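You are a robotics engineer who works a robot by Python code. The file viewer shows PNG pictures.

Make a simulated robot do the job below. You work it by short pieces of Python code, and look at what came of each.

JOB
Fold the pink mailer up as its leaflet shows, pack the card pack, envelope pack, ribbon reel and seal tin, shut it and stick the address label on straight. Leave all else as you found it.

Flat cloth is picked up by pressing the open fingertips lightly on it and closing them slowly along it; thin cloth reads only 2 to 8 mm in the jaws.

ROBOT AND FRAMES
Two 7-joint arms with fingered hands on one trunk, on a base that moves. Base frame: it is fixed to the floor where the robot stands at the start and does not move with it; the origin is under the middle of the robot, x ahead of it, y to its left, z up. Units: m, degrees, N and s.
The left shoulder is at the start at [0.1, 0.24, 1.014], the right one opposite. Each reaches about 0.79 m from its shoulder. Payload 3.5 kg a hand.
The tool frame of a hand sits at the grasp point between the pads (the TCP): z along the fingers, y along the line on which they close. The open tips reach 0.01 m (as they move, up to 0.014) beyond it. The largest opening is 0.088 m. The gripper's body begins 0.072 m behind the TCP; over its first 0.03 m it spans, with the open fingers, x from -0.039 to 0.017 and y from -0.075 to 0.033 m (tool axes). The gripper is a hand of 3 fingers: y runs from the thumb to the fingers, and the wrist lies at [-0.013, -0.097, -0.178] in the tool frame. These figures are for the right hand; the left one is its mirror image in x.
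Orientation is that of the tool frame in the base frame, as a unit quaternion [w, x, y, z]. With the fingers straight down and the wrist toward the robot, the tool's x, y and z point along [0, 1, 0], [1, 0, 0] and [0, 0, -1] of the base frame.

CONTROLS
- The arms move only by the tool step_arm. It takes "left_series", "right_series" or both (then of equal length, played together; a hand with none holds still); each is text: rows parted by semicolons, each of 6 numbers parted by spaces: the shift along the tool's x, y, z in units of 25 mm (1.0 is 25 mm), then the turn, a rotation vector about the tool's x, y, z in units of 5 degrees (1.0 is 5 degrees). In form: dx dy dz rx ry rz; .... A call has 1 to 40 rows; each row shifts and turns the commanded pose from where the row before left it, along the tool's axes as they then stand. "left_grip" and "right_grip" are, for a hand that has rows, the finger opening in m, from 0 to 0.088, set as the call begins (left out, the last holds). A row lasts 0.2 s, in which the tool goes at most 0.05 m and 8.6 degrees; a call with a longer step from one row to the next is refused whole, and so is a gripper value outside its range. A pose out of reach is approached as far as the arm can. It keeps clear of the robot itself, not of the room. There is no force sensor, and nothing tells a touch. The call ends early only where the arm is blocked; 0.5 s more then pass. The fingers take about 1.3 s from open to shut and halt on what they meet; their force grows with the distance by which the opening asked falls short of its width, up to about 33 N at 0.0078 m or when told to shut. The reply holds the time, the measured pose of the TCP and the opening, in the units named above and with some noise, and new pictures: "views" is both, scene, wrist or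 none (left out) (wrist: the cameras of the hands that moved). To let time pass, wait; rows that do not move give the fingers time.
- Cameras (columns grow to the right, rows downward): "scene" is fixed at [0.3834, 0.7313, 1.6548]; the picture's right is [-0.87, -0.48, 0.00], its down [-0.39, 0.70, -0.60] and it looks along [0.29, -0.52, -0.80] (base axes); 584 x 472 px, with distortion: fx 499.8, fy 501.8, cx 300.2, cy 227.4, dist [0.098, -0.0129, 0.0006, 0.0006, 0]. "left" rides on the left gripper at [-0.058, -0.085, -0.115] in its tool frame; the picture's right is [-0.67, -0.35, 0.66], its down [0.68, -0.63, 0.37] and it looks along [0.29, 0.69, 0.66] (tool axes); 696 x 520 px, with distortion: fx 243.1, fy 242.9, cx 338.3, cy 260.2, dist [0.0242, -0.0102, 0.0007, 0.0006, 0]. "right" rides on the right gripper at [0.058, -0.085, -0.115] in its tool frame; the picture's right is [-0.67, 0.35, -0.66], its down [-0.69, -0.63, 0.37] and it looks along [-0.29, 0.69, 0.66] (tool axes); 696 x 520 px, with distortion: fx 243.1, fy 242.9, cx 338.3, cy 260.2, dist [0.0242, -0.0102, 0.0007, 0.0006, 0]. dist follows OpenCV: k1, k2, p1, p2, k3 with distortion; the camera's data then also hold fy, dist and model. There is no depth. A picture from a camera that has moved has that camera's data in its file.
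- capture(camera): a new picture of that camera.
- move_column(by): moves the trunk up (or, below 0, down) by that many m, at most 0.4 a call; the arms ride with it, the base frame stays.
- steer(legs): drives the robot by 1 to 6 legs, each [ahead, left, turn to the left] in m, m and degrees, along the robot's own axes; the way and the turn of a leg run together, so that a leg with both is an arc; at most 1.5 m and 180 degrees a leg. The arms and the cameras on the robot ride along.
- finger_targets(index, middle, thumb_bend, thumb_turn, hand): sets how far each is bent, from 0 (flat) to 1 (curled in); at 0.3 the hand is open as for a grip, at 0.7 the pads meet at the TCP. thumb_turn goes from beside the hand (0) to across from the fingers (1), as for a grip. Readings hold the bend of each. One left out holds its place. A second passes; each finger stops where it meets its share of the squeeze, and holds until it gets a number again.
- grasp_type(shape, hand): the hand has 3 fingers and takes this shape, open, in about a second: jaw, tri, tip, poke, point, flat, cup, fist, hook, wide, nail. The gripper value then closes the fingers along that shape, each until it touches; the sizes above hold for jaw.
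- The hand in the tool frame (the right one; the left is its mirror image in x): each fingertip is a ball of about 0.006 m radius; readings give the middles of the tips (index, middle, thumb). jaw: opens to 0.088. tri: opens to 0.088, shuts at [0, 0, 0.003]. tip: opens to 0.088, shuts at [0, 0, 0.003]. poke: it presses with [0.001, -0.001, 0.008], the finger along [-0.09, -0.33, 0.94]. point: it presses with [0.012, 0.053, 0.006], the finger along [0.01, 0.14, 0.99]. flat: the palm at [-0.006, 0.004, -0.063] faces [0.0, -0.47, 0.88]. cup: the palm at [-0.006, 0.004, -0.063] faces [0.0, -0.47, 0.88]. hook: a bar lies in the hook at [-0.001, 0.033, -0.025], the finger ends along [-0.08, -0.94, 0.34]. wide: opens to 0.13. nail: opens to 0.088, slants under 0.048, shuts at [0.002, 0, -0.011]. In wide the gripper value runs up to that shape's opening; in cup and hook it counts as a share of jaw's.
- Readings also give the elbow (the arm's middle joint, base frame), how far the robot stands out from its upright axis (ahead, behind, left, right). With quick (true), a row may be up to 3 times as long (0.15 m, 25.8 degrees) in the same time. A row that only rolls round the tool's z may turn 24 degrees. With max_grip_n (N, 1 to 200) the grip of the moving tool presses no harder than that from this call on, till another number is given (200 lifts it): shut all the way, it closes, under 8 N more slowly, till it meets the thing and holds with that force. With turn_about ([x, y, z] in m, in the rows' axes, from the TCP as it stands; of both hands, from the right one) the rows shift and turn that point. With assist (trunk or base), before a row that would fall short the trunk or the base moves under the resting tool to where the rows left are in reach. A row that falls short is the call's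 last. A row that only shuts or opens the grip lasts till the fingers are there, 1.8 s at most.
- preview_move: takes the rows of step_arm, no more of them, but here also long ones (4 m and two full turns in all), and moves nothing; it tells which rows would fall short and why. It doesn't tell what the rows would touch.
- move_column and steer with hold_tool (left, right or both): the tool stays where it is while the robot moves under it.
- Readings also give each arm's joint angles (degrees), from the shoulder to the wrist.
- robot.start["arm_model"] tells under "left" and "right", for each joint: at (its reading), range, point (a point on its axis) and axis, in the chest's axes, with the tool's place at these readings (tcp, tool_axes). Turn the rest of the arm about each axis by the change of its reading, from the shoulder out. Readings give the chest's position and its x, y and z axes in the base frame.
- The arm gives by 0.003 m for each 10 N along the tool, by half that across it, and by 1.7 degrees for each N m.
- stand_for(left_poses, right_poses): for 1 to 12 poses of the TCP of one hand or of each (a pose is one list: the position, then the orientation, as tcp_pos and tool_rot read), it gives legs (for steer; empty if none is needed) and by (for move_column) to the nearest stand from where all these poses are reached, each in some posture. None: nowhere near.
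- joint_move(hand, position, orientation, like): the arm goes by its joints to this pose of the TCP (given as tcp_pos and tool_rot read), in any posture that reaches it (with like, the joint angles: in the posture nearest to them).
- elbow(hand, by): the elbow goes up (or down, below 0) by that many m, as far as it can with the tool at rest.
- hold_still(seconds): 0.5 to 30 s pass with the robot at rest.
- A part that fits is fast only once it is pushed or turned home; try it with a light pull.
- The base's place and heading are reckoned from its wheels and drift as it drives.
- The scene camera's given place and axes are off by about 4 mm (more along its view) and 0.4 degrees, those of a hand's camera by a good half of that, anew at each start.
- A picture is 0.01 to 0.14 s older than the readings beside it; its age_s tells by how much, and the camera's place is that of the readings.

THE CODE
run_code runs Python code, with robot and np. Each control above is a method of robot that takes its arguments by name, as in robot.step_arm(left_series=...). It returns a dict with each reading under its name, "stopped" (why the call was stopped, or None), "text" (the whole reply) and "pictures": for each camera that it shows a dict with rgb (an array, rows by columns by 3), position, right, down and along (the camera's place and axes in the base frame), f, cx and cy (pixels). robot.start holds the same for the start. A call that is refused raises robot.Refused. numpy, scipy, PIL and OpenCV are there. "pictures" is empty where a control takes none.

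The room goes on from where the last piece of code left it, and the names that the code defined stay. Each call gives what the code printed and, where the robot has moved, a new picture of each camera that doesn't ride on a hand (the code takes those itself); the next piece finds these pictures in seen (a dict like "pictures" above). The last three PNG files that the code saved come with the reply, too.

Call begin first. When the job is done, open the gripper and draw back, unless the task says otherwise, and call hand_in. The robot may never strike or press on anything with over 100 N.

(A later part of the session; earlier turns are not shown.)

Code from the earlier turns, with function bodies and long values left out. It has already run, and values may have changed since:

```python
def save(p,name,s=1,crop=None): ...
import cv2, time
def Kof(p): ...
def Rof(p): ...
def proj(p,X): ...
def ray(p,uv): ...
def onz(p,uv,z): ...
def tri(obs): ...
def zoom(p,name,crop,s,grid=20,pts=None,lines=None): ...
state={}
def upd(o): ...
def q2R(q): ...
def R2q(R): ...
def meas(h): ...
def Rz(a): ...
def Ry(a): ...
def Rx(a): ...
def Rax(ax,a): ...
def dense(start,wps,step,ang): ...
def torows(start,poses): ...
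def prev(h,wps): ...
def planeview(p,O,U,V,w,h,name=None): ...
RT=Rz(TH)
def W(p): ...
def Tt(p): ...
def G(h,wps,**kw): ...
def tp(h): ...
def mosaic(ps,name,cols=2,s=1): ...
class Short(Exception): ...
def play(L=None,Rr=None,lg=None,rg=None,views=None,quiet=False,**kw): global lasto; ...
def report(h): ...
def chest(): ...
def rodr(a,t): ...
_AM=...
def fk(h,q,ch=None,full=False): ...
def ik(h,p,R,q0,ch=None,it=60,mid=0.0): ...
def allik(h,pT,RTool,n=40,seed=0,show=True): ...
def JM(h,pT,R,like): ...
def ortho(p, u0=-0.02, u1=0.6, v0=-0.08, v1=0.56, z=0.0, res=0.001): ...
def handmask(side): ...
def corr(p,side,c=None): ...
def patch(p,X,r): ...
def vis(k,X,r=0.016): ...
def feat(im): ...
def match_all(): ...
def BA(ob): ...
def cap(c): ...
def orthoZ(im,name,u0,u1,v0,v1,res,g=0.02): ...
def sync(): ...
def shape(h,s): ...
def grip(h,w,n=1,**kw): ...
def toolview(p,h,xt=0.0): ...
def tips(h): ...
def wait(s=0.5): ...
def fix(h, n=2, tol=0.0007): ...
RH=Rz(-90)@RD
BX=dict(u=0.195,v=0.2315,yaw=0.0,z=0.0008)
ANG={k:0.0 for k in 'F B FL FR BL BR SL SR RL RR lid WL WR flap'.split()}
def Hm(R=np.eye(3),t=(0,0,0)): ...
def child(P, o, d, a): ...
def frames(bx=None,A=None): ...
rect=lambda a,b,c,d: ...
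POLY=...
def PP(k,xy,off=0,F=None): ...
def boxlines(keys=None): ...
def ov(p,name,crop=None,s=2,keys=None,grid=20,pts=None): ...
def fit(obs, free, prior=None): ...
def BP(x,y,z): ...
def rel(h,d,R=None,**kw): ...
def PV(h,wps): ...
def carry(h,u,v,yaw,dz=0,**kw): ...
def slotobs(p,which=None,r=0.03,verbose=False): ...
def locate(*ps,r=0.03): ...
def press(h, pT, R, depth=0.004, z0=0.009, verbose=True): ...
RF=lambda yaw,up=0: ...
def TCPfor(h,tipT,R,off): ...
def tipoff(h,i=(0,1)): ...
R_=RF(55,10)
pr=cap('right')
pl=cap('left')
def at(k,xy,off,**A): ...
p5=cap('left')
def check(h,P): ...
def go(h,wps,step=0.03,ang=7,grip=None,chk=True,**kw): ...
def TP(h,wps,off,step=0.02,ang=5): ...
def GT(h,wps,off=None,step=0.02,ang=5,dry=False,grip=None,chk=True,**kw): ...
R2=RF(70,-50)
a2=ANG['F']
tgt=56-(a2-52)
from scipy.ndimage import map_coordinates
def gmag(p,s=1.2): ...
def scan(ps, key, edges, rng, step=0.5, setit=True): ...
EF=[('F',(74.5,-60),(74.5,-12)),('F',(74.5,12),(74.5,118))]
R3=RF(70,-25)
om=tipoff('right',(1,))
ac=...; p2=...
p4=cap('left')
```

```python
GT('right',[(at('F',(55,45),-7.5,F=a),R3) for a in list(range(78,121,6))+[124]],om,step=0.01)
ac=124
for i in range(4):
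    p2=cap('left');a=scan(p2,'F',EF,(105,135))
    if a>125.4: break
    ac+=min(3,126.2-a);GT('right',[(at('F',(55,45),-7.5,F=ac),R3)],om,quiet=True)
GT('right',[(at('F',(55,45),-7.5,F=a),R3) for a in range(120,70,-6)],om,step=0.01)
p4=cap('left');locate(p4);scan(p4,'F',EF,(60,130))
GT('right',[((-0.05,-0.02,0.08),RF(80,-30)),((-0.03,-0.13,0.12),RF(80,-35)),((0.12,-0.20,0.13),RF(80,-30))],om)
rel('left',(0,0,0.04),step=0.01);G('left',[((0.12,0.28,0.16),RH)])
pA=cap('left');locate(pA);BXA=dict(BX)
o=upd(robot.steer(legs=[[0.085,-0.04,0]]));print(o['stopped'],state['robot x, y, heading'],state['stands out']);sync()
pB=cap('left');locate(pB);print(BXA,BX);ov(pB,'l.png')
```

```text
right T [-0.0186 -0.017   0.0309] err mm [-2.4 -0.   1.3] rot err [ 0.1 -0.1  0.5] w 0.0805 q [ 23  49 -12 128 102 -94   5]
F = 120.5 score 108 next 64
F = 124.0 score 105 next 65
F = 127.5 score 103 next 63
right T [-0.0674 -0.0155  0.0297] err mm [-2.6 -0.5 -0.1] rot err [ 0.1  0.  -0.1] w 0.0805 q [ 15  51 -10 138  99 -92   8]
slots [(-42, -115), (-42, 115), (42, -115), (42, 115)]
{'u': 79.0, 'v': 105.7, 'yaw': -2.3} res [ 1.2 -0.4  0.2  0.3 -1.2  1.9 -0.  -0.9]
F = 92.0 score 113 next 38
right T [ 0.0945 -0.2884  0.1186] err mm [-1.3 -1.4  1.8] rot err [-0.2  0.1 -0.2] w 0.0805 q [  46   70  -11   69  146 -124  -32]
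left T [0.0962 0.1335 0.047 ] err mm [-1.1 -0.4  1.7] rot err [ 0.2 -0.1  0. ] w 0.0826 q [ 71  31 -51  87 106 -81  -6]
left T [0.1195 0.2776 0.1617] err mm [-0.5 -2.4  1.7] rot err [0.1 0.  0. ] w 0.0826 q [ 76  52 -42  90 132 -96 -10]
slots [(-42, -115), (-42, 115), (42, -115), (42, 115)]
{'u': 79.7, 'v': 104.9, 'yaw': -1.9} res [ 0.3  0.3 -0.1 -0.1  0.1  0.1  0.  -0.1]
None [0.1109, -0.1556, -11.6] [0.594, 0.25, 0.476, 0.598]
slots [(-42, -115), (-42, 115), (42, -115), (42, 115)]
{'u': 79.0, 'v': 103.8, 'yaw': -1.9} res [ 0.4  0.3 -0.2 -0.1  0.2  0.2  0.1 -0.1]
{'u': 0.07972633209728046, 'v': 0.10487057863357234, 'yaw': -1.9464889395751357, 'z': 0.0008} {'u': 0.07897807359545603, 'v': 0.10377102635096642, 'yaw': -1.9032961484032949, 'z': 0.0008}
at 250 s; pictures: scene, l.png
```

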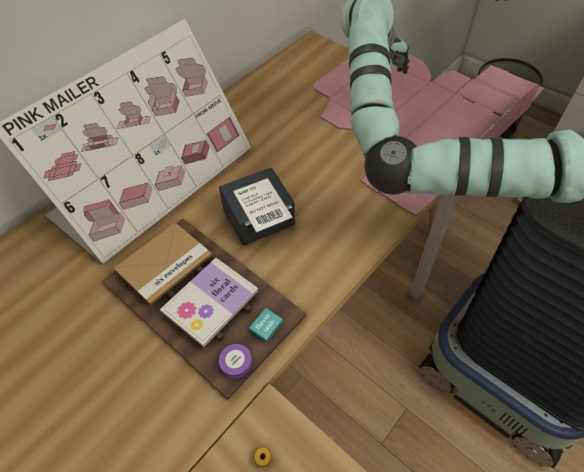

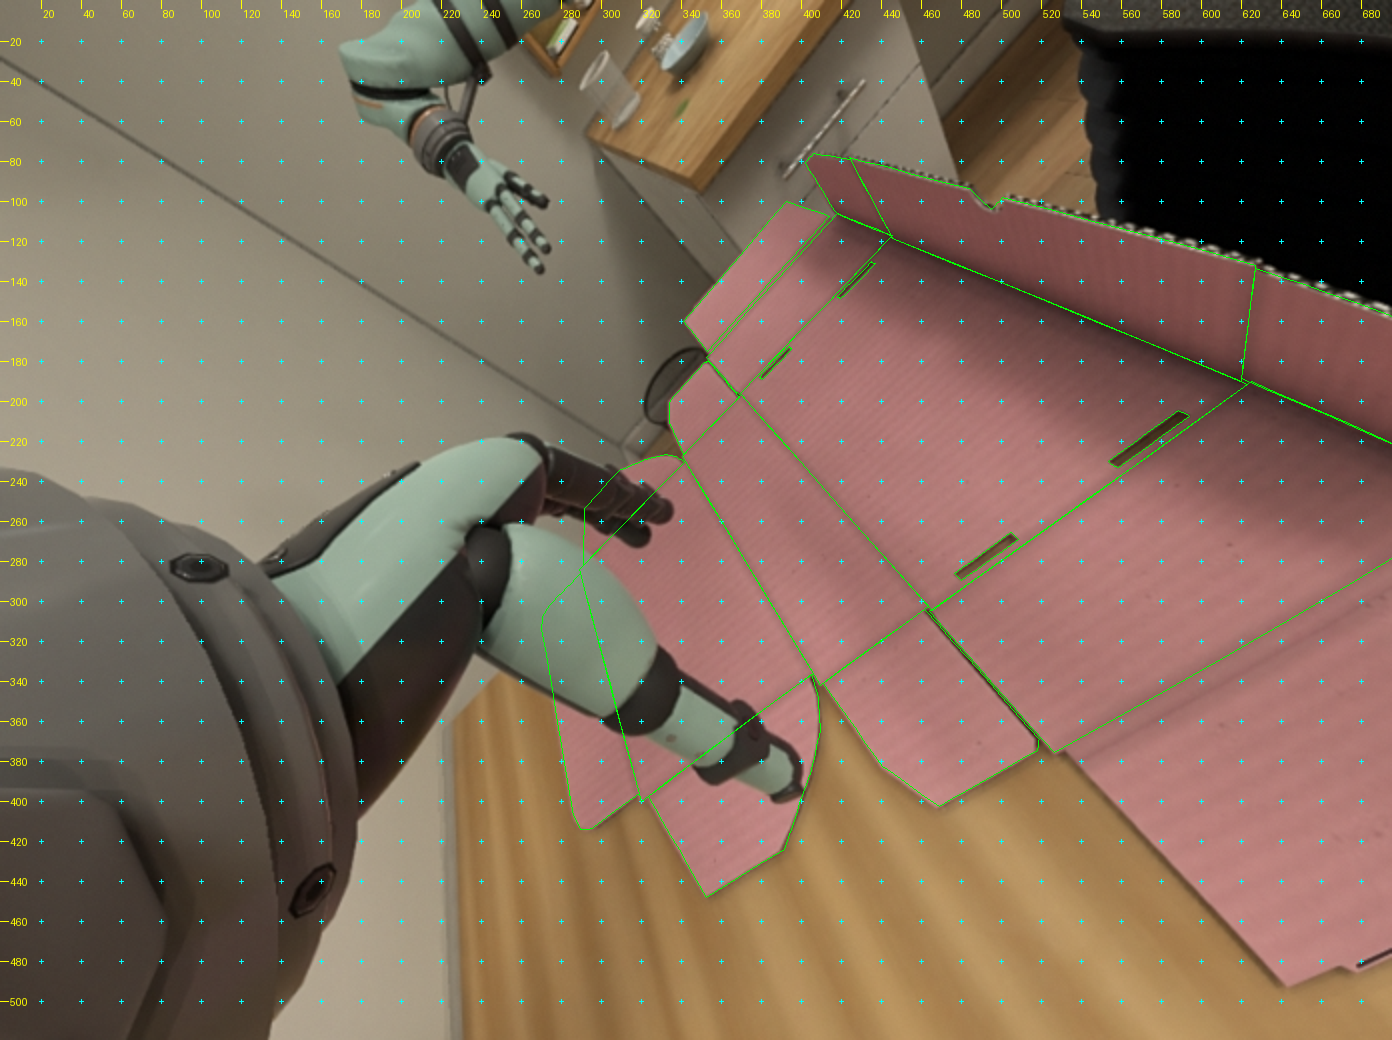

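```python
o=upd(robot.move_column(by=-0.09,hold_tool='both'));print(o['stopped']);sync()
def fingers(h,i,m,tb,tt,w=1.0):
    o=upd(robot.finger_targets(index=i,middle=m,thumb_bend=tb,thumb_turn=tt,hand=h))
    if w: wait(w)
    print(state[h+'_bend'],state[h+'_fingertips']);return o
fingers('right',0,1,0.3,1);fingers('right',0,1,0.9,1)
oi=tipoff('right',(0,))
RB=RF(98,15)
GT('right',[((0.225,-0.16,0.08),RF(95,-10)),((0.225,-0.14,0.0),RB)],oi)
G('left',[(BP(25,10,100),Ry(-10)@RH)]);press('left',BP(25,0,0),Ry(-10)@RH,depth=0.006)
pr=cap('right');ov(pr,'r.png');pl=cap('left');locate(pl);ov(pl,'l.png');print(tips('right'))
```

```text
None
[0.0, 0.89, 0.3, 0.98] [[0.0093, 0.0808, -0.0209], [-0.0083, -0.0172, -0.0292], [0.0043, -0.0505, 0.0005]]
[0.0, 1.0, 0.96, 0.96] [[0.0093, 0.0808, -0.0209], [-0.0086, -0.0066, -0.0477], [0.0069, 0.0221, -0.0146]]
right hand would fall short: row 9, 11, 12 (row 9: joint 5 at its end (1 is at the shoulder); short by 0.018 m and 4.0 degrees; another posture of the arm reaches the last pose; with assist the robot looks for a place from which the rows are in reach)
right fingertips at the last pose, as now bent (base frame): [[0.597, -0.52, 0.818], [0.609, -0.603, 0.778], [0.597, -0.559, 0.773]]
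Traceback (most recent call last):
  File "code46", line 10, in <module>
    GT('right',[((0.225,-0.16,0.08),RF(95,-10)),((0.225,-0.14,0.0),RB)],oi)
    ~~^^^^^^^^^^^^^^^^^^^^^^^^^^^^^^^^^^^^^^^^^^^^^^^^^^^^^^^^^^^^^^^^^^^^^
  File "code41", line 16, in GT
    if chk and not check(h,P): raise Short('preview')
                               ^^^^^^^^^^^^^^^^^^^^^^
Short: preview
at 256 s; pictures: scene
```

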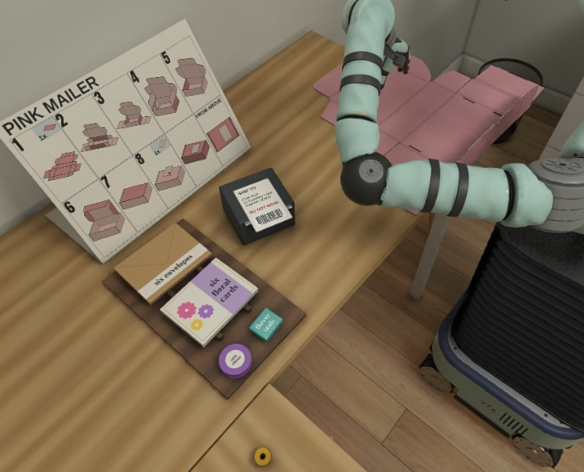

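```python
def margin(h,q): r=_AM[h]['rng'];return np.min(np.r_[q-r[:,0],r[:,1]-q])
def families(h,wps,off,n=30):
    P=[(W(a)-RT@b@off,RT@b) for a,b in wps];P=[P[0]]+dense(P[0],P[1:],0.03,8);res=[]
    for q in allik(h,Tt(P[0][0]),RT.T@P[0][1],n=n,show=False):
        qs=[q];ok=True
        for p,R in P[1:]:
            q,e=ik(h,p,R,q,it=20);qs.append(q)
            if e>2e-3: ok=False;break
        qs=np.array(qs);el=np.array([Tt(fk(h,q,full=True)[2][3]) for q in qs])
        if ok: res.append((min(margin(h,q) for q in qs),qs,el))
    res.sort(key=lambda r:-r[0])
    for m,qs,el in res[:6]: print(int(m),np.round(qs[0]).astype(int),np.round(qs[-1]).astype(int),'min|q6|',int(np.abs(qs[:,5]).min()),'elbow',np.round(el[0],2),np.round(el[-1],2))
    return res
def backpath(a):
    y=-111 if a<14 else min(-95,-111+(a-14)*0.8)
    return (at('B',(55,y),-7.5,B=a),RF(98,15-40*min(a,90)/90))
wps=[((0.225,-0.16,0.08),RF(95,-10)),((0.22,-0.14,-0.03),RB)]+[backpath(a) for a in range(0,128,9)]
print(state['right_joint angles'],tips('right'),backpath(0)[0])
res=families('right',wps,oi)
```

```text
[52.9, 83.1, -2.6, 76.5, 164.1, -134.6, -15.4] [[ 0.1858 -0.246   0.1355]
 [ 0.1885 -0.3342  0.1653]
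 [ 0.1781 -0.3045  0.1312]] [ 0.2097 -0.0116 -0.0067]
28 [ 104   80 -104   64  -43  101   42] [ 127   83 -118  112  -46   56   88] min|q6| 55 elbow [-0.01 -0.35  0.25] [-0.03 -0.34  0.31]
28 [ 75  77 -53  63 -73 111  53] [ 77  81 -54 112 -78  77 102] min|q6| 76 elbow [-0.02 -0.36  0.18] [-0.03 -0.37  0.2 ]
15 [  61   55    1   62 -135  147   43] [  52   40    1  110 -145  143   81] min|q6| 131 elbow [-0.   -0.32  0.08] [-0.01 -0.27  0.  ]
at 256 s; pictures: none, as the robot has not moved
```

```python
GT('right',[((0.19,-0.22,0.24),RF(70,-30))],oi)
R_=RF(85,-10)
JM('right',TCPfor('right',(0.21,-0.2,0.22),R_,oi),R_,[85,85,-60,75,-60,105,60])
GT('right',[((0.225,-0.16,0.08),RF(95,-10)),((0.225,-0.13,0.0),RB)],oi)
G('left',[(BP(25,10,100),Ry(-10)@RH)]);press('left',BP(25,0,0),Ry(-10)@RH,depth=0.006)
pr=cap('right');ov(pr,'r.png');pl=cap('left');locate(pl);print(tips('right'))
```

```text
right hand would fall short: row 1, 2, 3, 4, 6 (row 1: joint 5 at its end (1 is at the shoulder); short by 0.01 m and 1.0 degrees; another posture of the arm reaches the last pose; with assist the robot looks for a place from which the rows are in reach)
right fingertips at the last pose, as now bent (base frame): [[0.547, -0.591, 1.058], [0.517, -0.673, 1.088], [0.518, -0.642, 1.054]]
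Traceback (most recent call last):
  File "code48", line 2, in <module>
    GT('right',[((0.19,-0.22,0.24),RF(70,-30))],oi)
    ~~^^^^^^^^^^^^^^^^^^^^^^^^^^^^^^^^^^^^^^^^^^^^^
  File "code41", line 16, in GT
    if chk and not check(h,P): raise Short('preview')
                               ^^^^^^^^^^^^^^^^^^^^^^
Short: preview
at 256 s; pictures: scene
```

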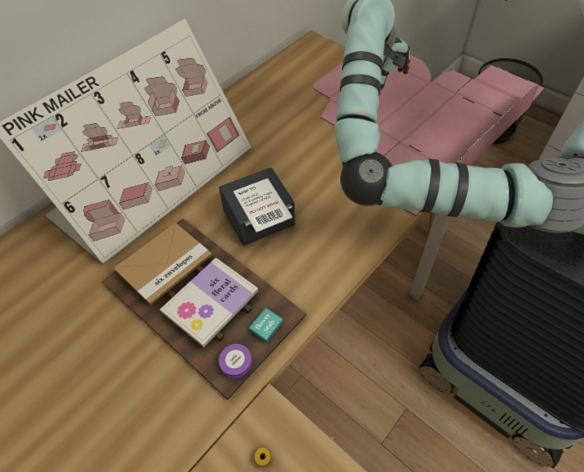

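```python
GT('right',[((0.24,-0.24,0.135),RF(35,-30)),((0.24,-0.22,0.22),RF(25,-30))],oi)
R_=RF(60,-15)
JM('right',TCPfor('right',(0.24,-0.2,0.22),R_,oi),R_,[85,85,-60,85,-70,90,70])
GT('right',[((0.225,-0.16,0.08),RF(95,-10)),((0.225,-0.13,0.0),RB)],oi)
G('left',[(BP(25,10,100),Ry(-10)@RH)]);press('left',BP(25,0,0),Ry(-10)@RH,depth=0.006)
pr=cap('right');ov(pr,'r.png');pl=cap('left');locate(pl);print(tips('right'))
```

```text
right T [ 0.1698 -0.2621  0.2017] err mm [-0.3  0.7 -0.2] rot err [-0.2  0.2 -0.1] w 0.0449 q [ 38 101  13 104 137 -98  33]
right T [ 0.2118 -0.2689  0.1815] err mm [ 0.8 -0.1  0. ] rot err [ 0.2 -0.1 -0.2] w 0.0449 q [ 79 104 -48  86 -59  84 100]
right T [ 0.2397 -0.1732 -0.0712] err mm [-0.7 -0.1 -0.8] rot err [-0.2  0.1 -0.2] w 0.0449 q [ 68  59 -59  43 -59 121  27]
left T [0.1062 0.1136 0.1001] err mm [1.9 0.6 0.1] rot err [-0.2 -0.2  0.1] w 0.0826 q [ 93  50 -47 125 111 -86  27]
left T [0.1038 0.1029 0.0234] err mm [-0.1 -0.1 -0.6] rot err [-0.1 -0.2  0.1] w 0.0826 q [ 84  46 -52 127  97 -83  26]
left T [0.1034 0.1029 0.0098] err mm [-0.5 -0.   3.8] rot err [-0.8 -0.3  0.1] w 0.0824 q [ 81  45 -52 127  94 -82  25]
tips z [0.0074 0.0093 0.0081]
slots [(-42, -115)]
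[[ 0.2244 -0.1297 -0.0009]
 [ 0.2533 -0.2088 -0.0407]
 [ 0.232  -0.1678 -0.0455]]
at 273 s; pictures: scene, r.png
```

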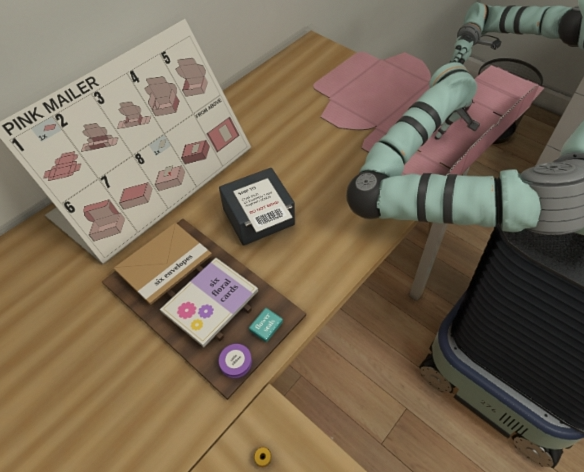

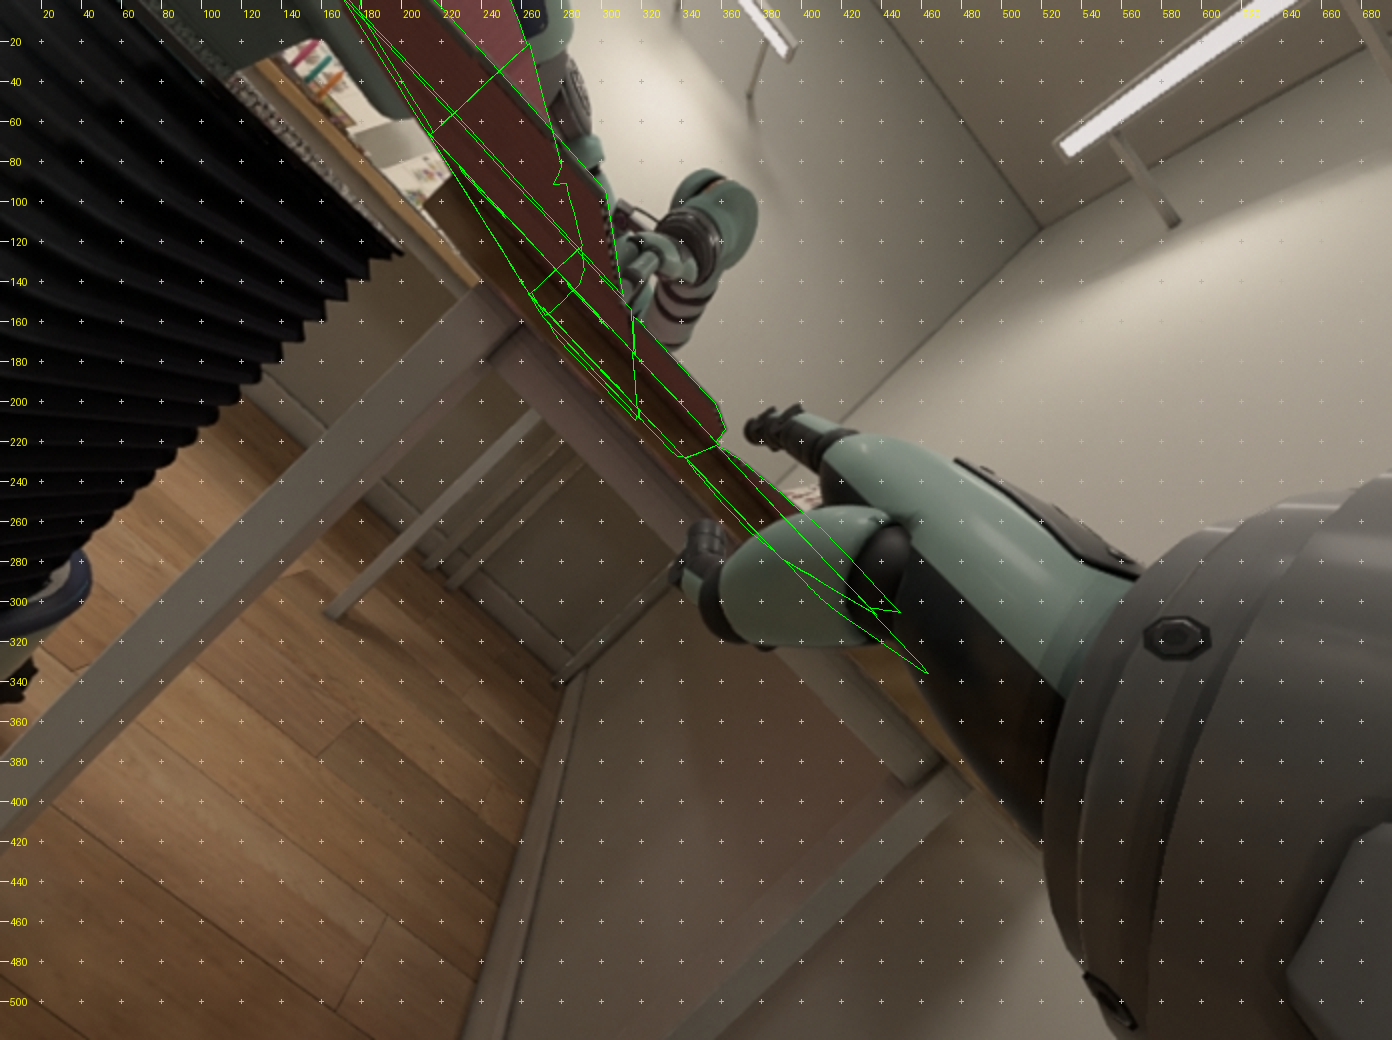

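```python
rel('left',(0,0,-0.002))
GT('right',[((0.212,-0.125,-0.016),RB),((0.21,-0.022,-0.015),RB)],oi,step=0.015);fix('right',1);print(tips('right')[0])
GT('right',[((0.21,-0.0135,-0.013),RB)],oi,step=0.005);print(tips('right')[0]);p1=cap('right')
def backpath(a):
    y=-112.5 if a<16 else min(-97,-112.5+(a-16)*0.8)
    return (at('B',(55,y),-7.5,B=a),RF(98,15-40*min(a,90)/90))
GT('right',[backpath(a) for a in range(0,37,4)],oi,step=0.01);print(tips('right')[0],backpath(36)[0]);report('left')
ANG['B']=33
p2=cap('right');p3=cap('left');mosaic([p1,p2,p3],'m.png')
```

```text
left T [0.1037 0.1033 0.0098] err mm [-0.3  0.3  5.8] rot err [-1.  -0.5  0.2] w 0.082 q [ 81  46 -52 127  94 -82  24]
right T [ 0.2246 -0.0649 -0.0869] err mm [-0.8  0.3 -1.5] rot err [-0.2  0.1 -0.1] w 0.0449 q [ 62  58 -53  66 -50  91  48]
right T [ 0.2257 -0.0636 -0.0836] err mm [0.3 1.5 1.8] rot err [0.4 0.  0. ] w 0.0449 q [ 62  57 -53  66 -50  92  48]
[ 0.2103 -0.021  -0.0129]
right T [ 0.2271 -0.0559 -0.0811] err mm [1.6 0.7 2.3] rot err [0.4 0.  0. ] w 0.0449 q [ 62  57 -53  67 -50  90  49]
[ 0.2116 -0.0133 -0.0104]
right T [ 0.2234 -0.0585 -0.0289] err mm [ 1.4 -0.4 -0.7] rot err [-0.1  0.1 -0.2] w 0.0474 q [ 70  68 -56  84 -57  79  71]
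[0.2015 0.0026 0.0294] [0.2041 0.0026 0.0271]
left T [0.1033 0.1047 0.0112] err mm [-0.7  1.8  7.2] rot err [-1.1  0.1 -0. ] w 0.0757 q [ 81  46 -52 127  95 -82  24]
at 284 s; pictures: scene, m.png
```

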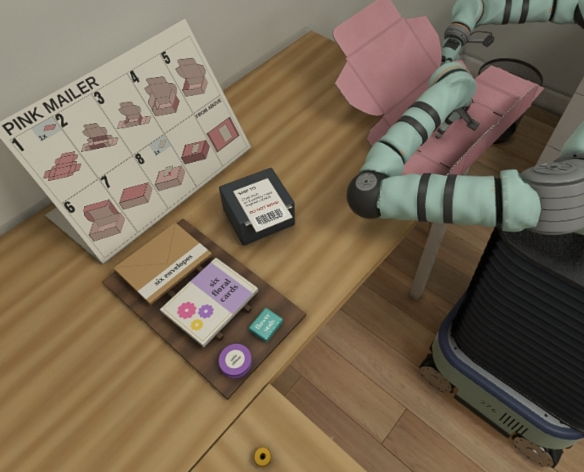

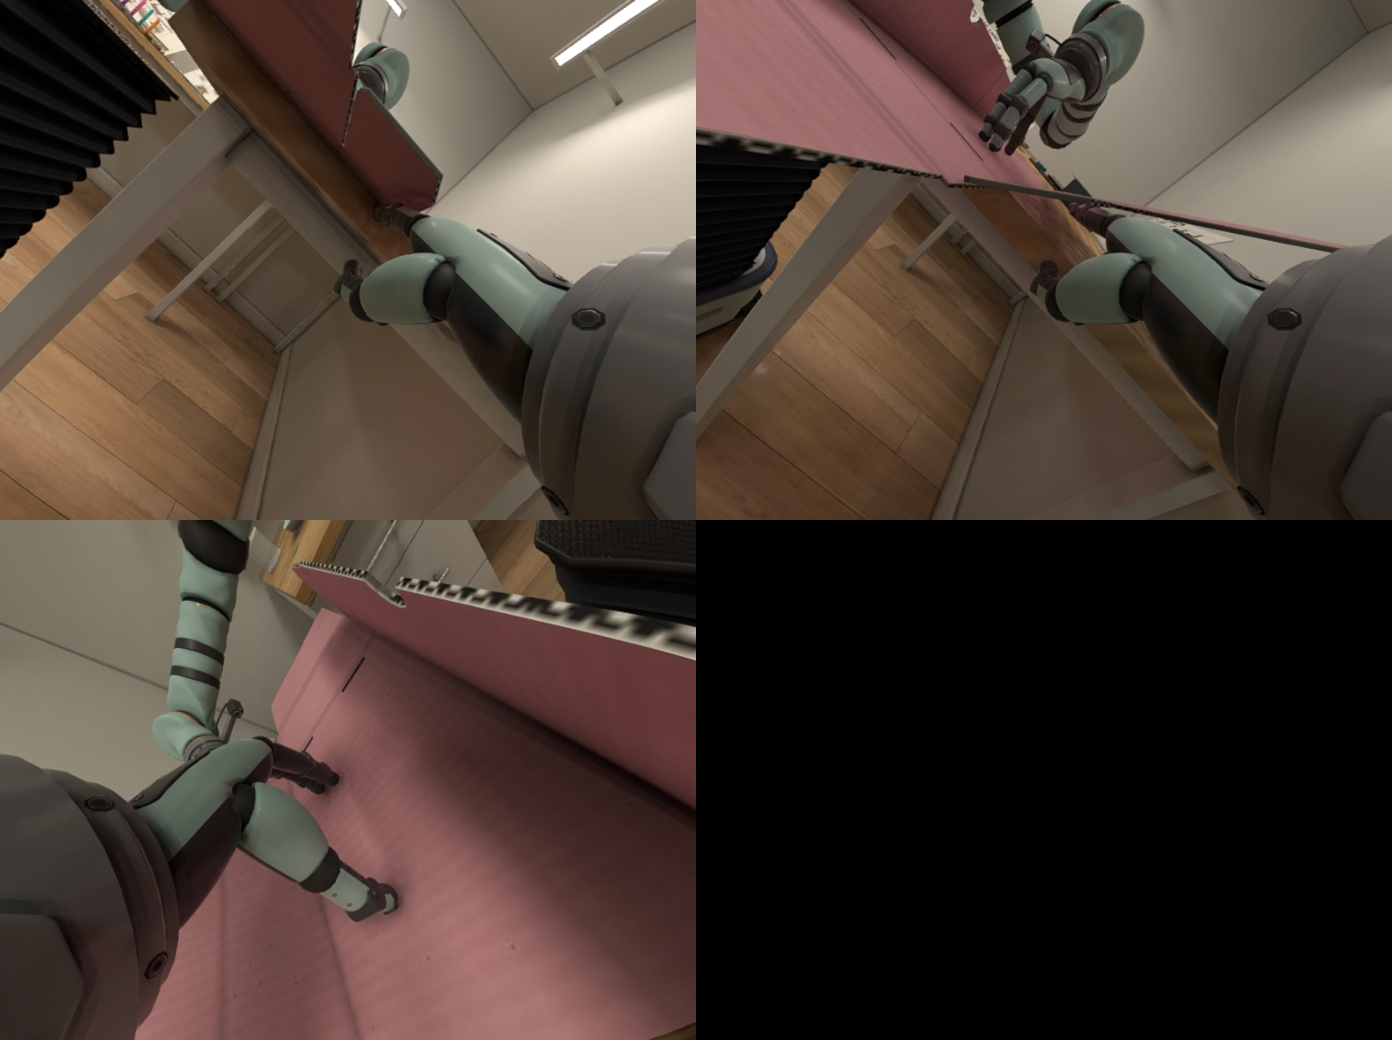

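```python
GT('right',[backpath(a) for a in range(40,69,4)],oi,step=0.01);p1=cap('right')
GT('right',[backpath(a) for a in range(72,97,4)],oi,step=0.01);print(tips('right')[0],backpath(96)[0]);report('left');print(tips('left'))
ANG['B']=93
p2=cap('right');p3=cap('left');ov(p2,'r.png');mosaic([p1,p3],'m.png')
```

```text
right T [ 0.2034 -0.0676  0.0115] err mm [1.2 1.3 0.8] rot err [ 0.4  0.3 -0.5] w 0.0418 q [ 79  75 -59  95 -66  77  87]
right T [ 0.1786 -0.0732  0.0321] err mm [1.4 0.2 0.9] rot err [ 0.1  0.  -0.3] w 0.0519 q [ 85  80 -61 105 -74  78  98]
[0.1483 0.0077 0.0659] [0.1569 0.0041 0.0563]
left T [0.1017 0.1035 0.0111] err mm [-2.3  0.5  7.1] rot err [-1.1  0.2 -0.1] w 0.0756 q [ 81  46 -52 127  95 -81  24]
[[0.0973 0.0579 0.008 ]
 [0.1108 0.0532 0.01  ]
 [0.1005 0.1508 0.0096]]
at 291 s; pictures: scene, r.png, m.png
```

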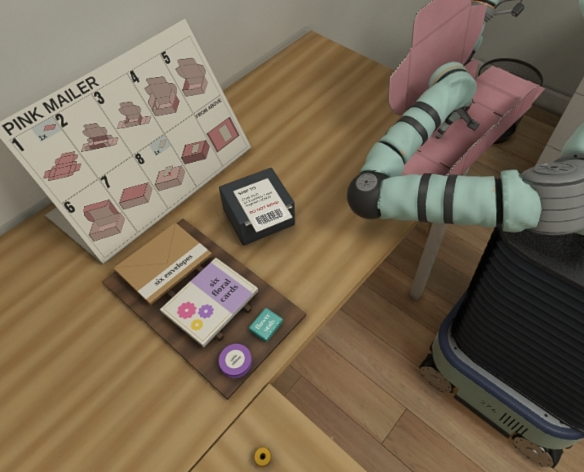

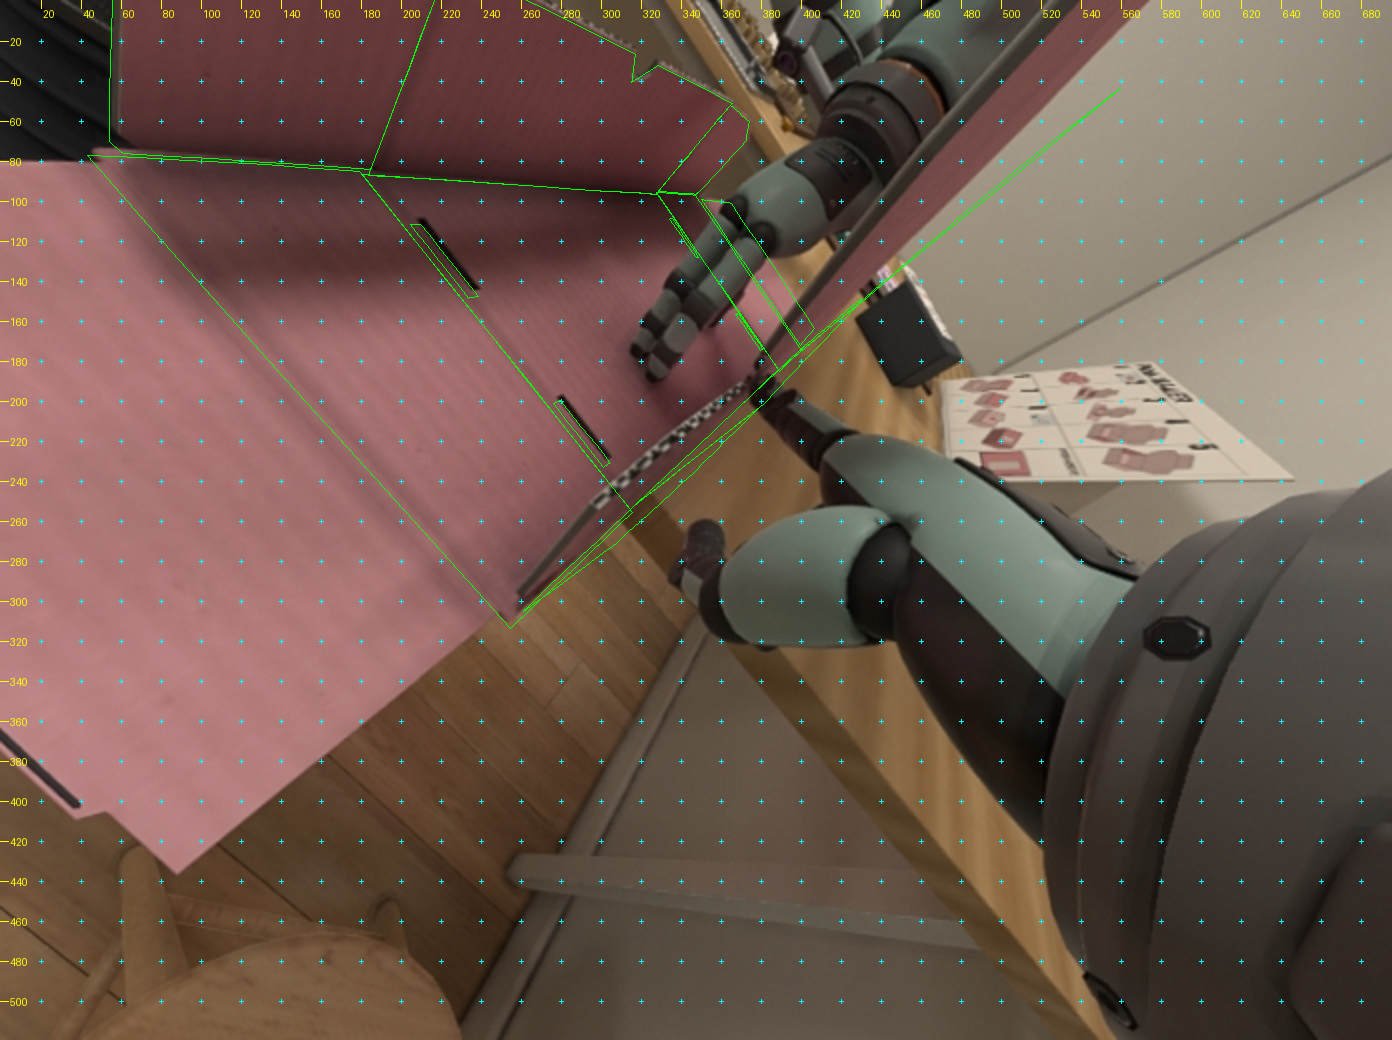

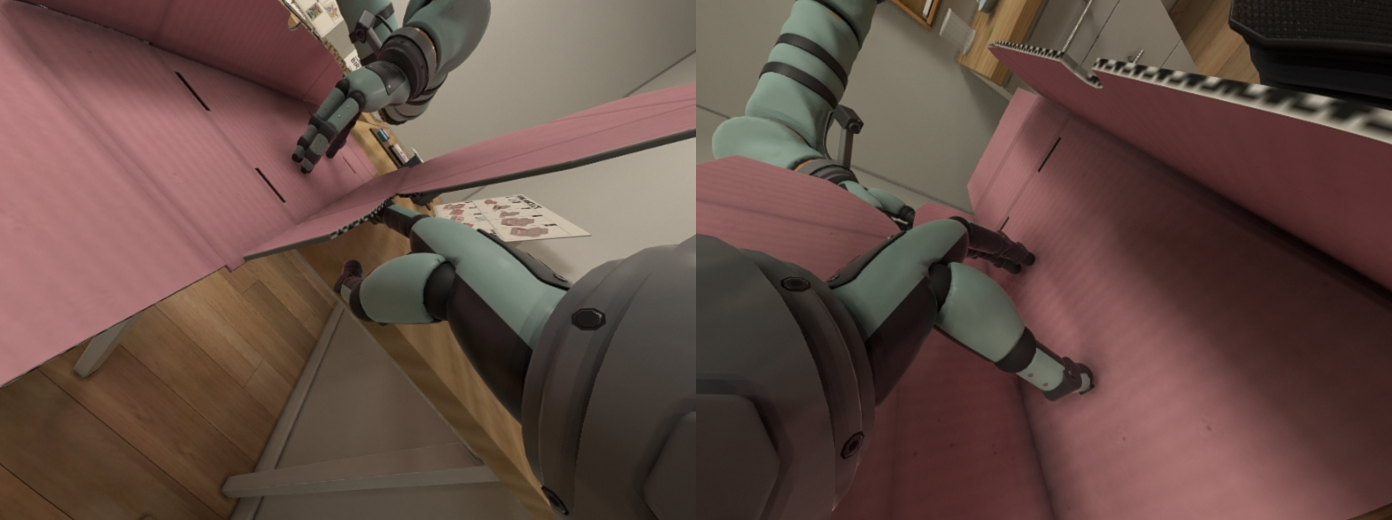

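```python
GT('right',[backpath(a) for a in range(92,39,-4)],oi,step=0.01);wait(0.5)
p1=cap('right')
ELID=[('WR',(66,66),(66,126)),('WR',(30,42),(66,66))]
EB=[('BR',POLY['BR'][2],POLY['BR'][3])]
scan(p1,'B',EB,(30,100));print(state['right_fingertips'])
rel('left',(0,0,0.03),step=0.01,grip=0.07);grip('left',0.088,2)
RH12=Ry(-12)@RH
press('left',BP(-20,-5,0),RH12,depth=0.006)
pr=cap('right');locate(pr);ov(pr,'r.png')
```

```text
right T [ 0.2212 -0.0601 -0.021 ] err mm [ 0.9 -0.5  1.9] rot err [ 0.4 -0.2 -0.1] w 0.0447 q [ 72  69 -57  85 -57  78  72]
B = 53.5 score 78 next 68
[[0.0098, 0.0814, -0.0193], [-0.0086, -0.0066, -0.0477], [0.0069, 0.0221, -0.0146]]
left T [0.1023 0.102  0.0348] err mm [-1.7 -0.9  0.8] rot err [ 0.2 -0.   0.1] w 0.0689 q [ 85  46 -51 126  99 -84  27]
left T [0.102  0.1022 0.0345] err mm [-1.9 -0.7  0.5] rot err [0.2 0.1 0.1] w 0.0878 q [ 85  46 -51 126  99 -84  27]
left T [0.0591 0.0987 0.0259] err mm [ 0.2 -0.7  1.8] rot err [0.2 0.  0.1] w 0.0878 q [ 85  44 -54 136  92 -86  38]
left T [0.0574 0.0982 0.0101] err mm [-1.4 -1.3  4. ] rot err [-0.4 -0.2  0. ] w 0.0876 q [ 83  44 -56 136  89 -85  37]
tips z [0.0073 0.0094 0.0088]
slots [(-42, -115), (42, -115)]
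{'u': 68.2, 'v': 112.7, 'yaw': 1.1} res [-0.6  0.9  0.2 -0.6]
at 304 s; pictures: scene, r.png
```

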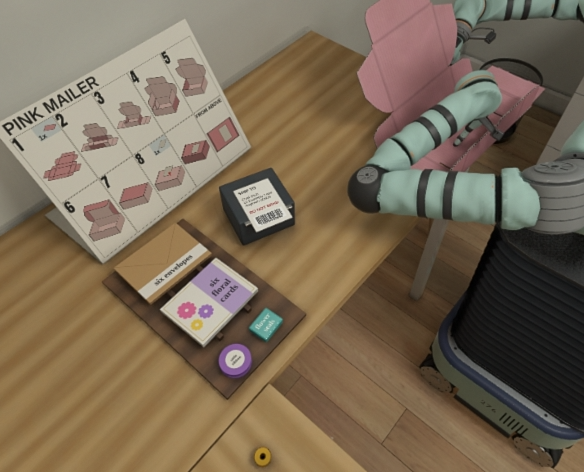

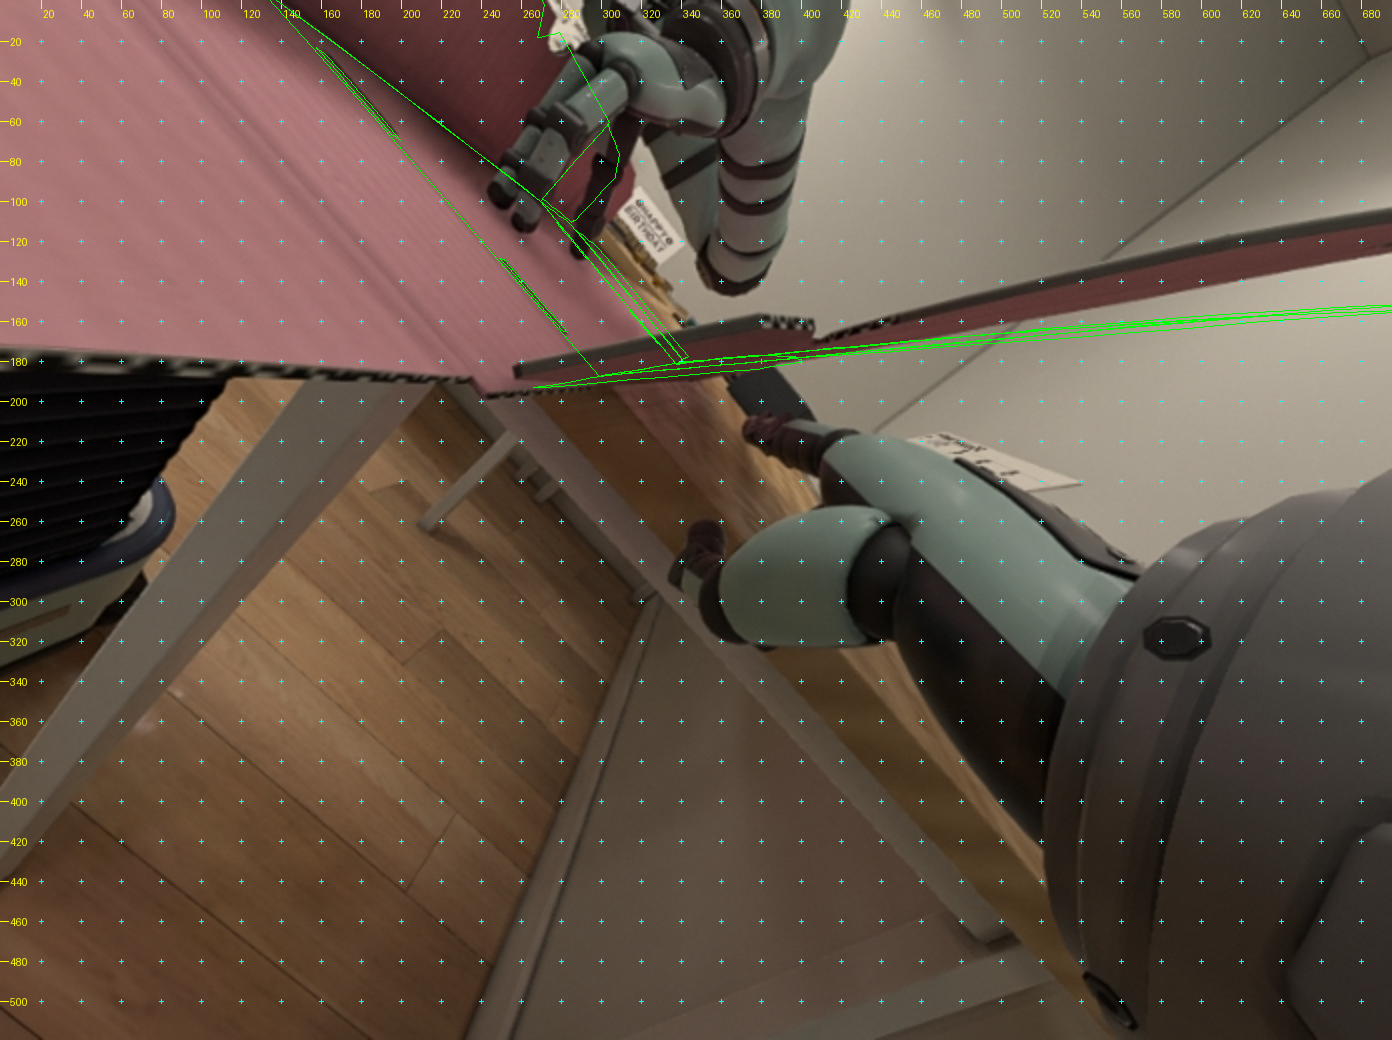

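```python
BX.update(u=0.079,v=0.1038,yaw=-1.9)
def locate(*ps,r=0.03,minel=0.3):
    ob=sum([slotobs(p,r=r) for p in ps],[])
    ob=[o for o in ob if -ray(o[0],o[3])[0][2]>minel];print('slots',[o[2] for o in ob])
    if len(ob)>=2: fit(ob,['u','v','yaw'])
rel('left',(0,0,-0.001))
def backpath(a):
    return (at('B',(50,-97),-7.5,B=a),RF(98,15-40*min(a,90)/90))
GT('right',[backpath(a) for a in range(44,97,4)],oi,step=0.01)
p1=cap('right');pl=cap('left');locate(p1,pl)
EB=[('BR',POLY['BR'][2],POLY['BR'][3]),('BR',POLY['BR'][3],POLY['BR'][4]),('BR',POLY['BR'][4],POLY['BR'][5])]
scan(p1,'B',EB,(80,135))
GT('right',[backpath(a) for a in range(100,113,4)],oi,step=0.01)
p2=cap('right');pl=cap('left');locate(p2,pl);scan(p2,'B',EB,(80,135));ov(p2,'r.png');print(tips('right')[0],tips('left'))
```

```text
left T [0.0575 0.0982 0.0096] err mm [-1.3 -1.3  4.5] rot err [-0.5 -0.2  0.1] w 0.0871 q [ 82  44 -56 136  88 -85  37]
right T [ 0.1799 -0.0737  0.0255] err mm [ 2.1 -0.3 -0.7] rot err [ 0.3  0.2 -0.2] w 0.0482 q [ 85  80 -62 105 -74  77  97]
slots [(-42, -115), (42, -115), (42, 115)]
{'u': 76.2, 'v': 106.1, 'yaw': -2.4} res [ 0.2  0.2 -0.2 -0.1 -0.3  0.1]
B = 90.0 score 103 next 58
right T [ 0.161  -0.0719  0.0267] err mm [ 0.9 -0.7  1.8] rot err [ 0.5  0.3 -0.8] w 0.0464 q [ 84  82 -61 109 -73  74 100]
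slots [(-42, -115)]
B = 114.5 score 97 next 63
[0.1331 0.0054 0.0547] [[0.0523 0.0533 0.0088]
 [0.0661 0.0497 0.0096]
 [0.0561 0.1447 0.0098]]
at 311 s; pictures: scene, r.png
```

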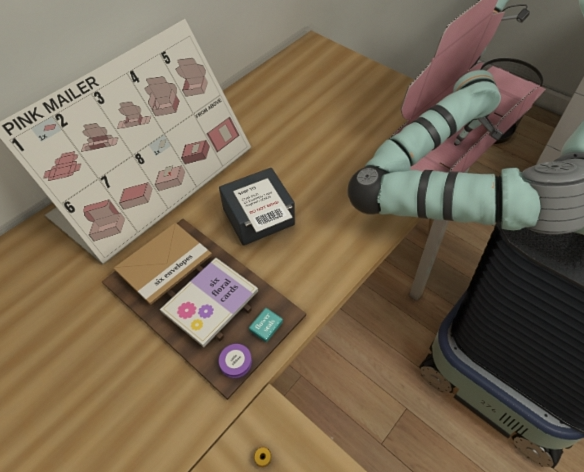

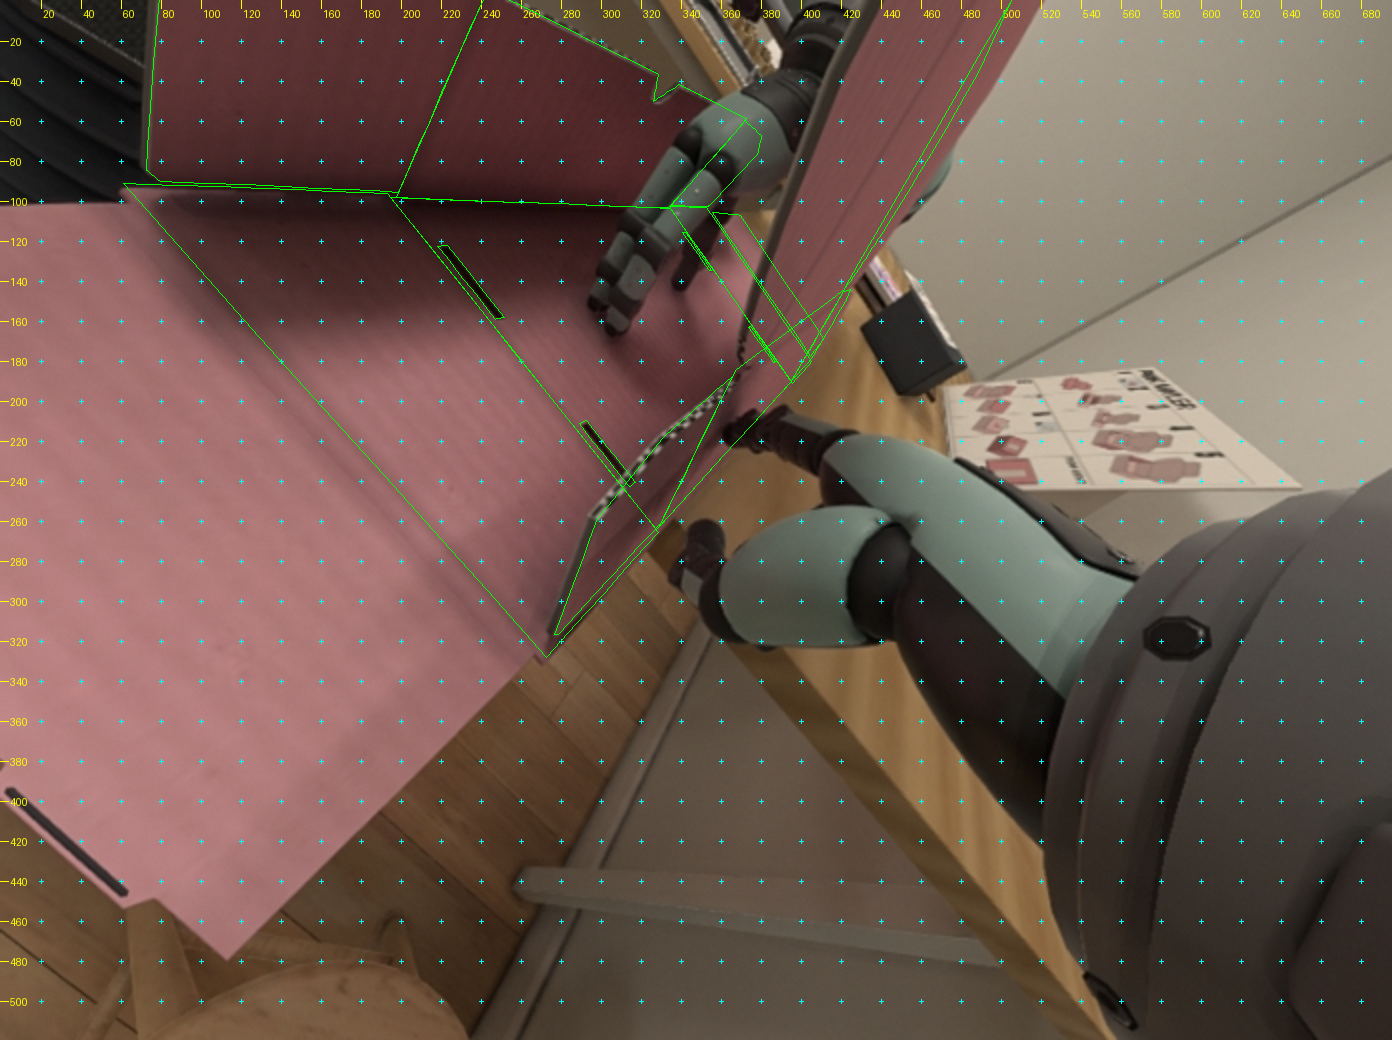

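```python
def bend_back(ac,target):
    for i in range(5):
        GT('right',[backpath(ac)],oi,step=0.004,quiet=True)
        p=cap('right');a=scan(p,'B',EB,(100,135))
        if a>target-0.8: break
        ac+=min(4,target-a)
    GT('right',[backpath(a) for a in np.arange(ac-4,71,-4)],oi,step=0.01);wait(0.5)
    p2=cap('right');pl=cap('left');locate(p2,pl);scan(p2,'B',EB,(65,110));return ac,p,p2
ac,p1,p2=bend_back(116,123)
ov(p2,'r.png');save(p1,'m.png')
```

```text
B = 117.5 score 84 next 63
B = 109.0 score 90 next 73
B = 117.5 score 81 next 64
B = 126.0 score 72 next 49
right T [ 0.196  -0.0667  0.0112] err mm [2.1 1.6 1.1] rot err [-0.1 -0.1  0.1] w 0.0428 q [ 80  76 -60  98 -68  76  89]
slots [(-42, -115), (42, -115)]
{'u': 72.6, 'v': 107.4, 'yaw': -3.5} res [-0.1  0.3 -0.  -0.2]
B = 87.0 score 89 next 54
at 324 s; pictures: scene, r.png, m.png
```

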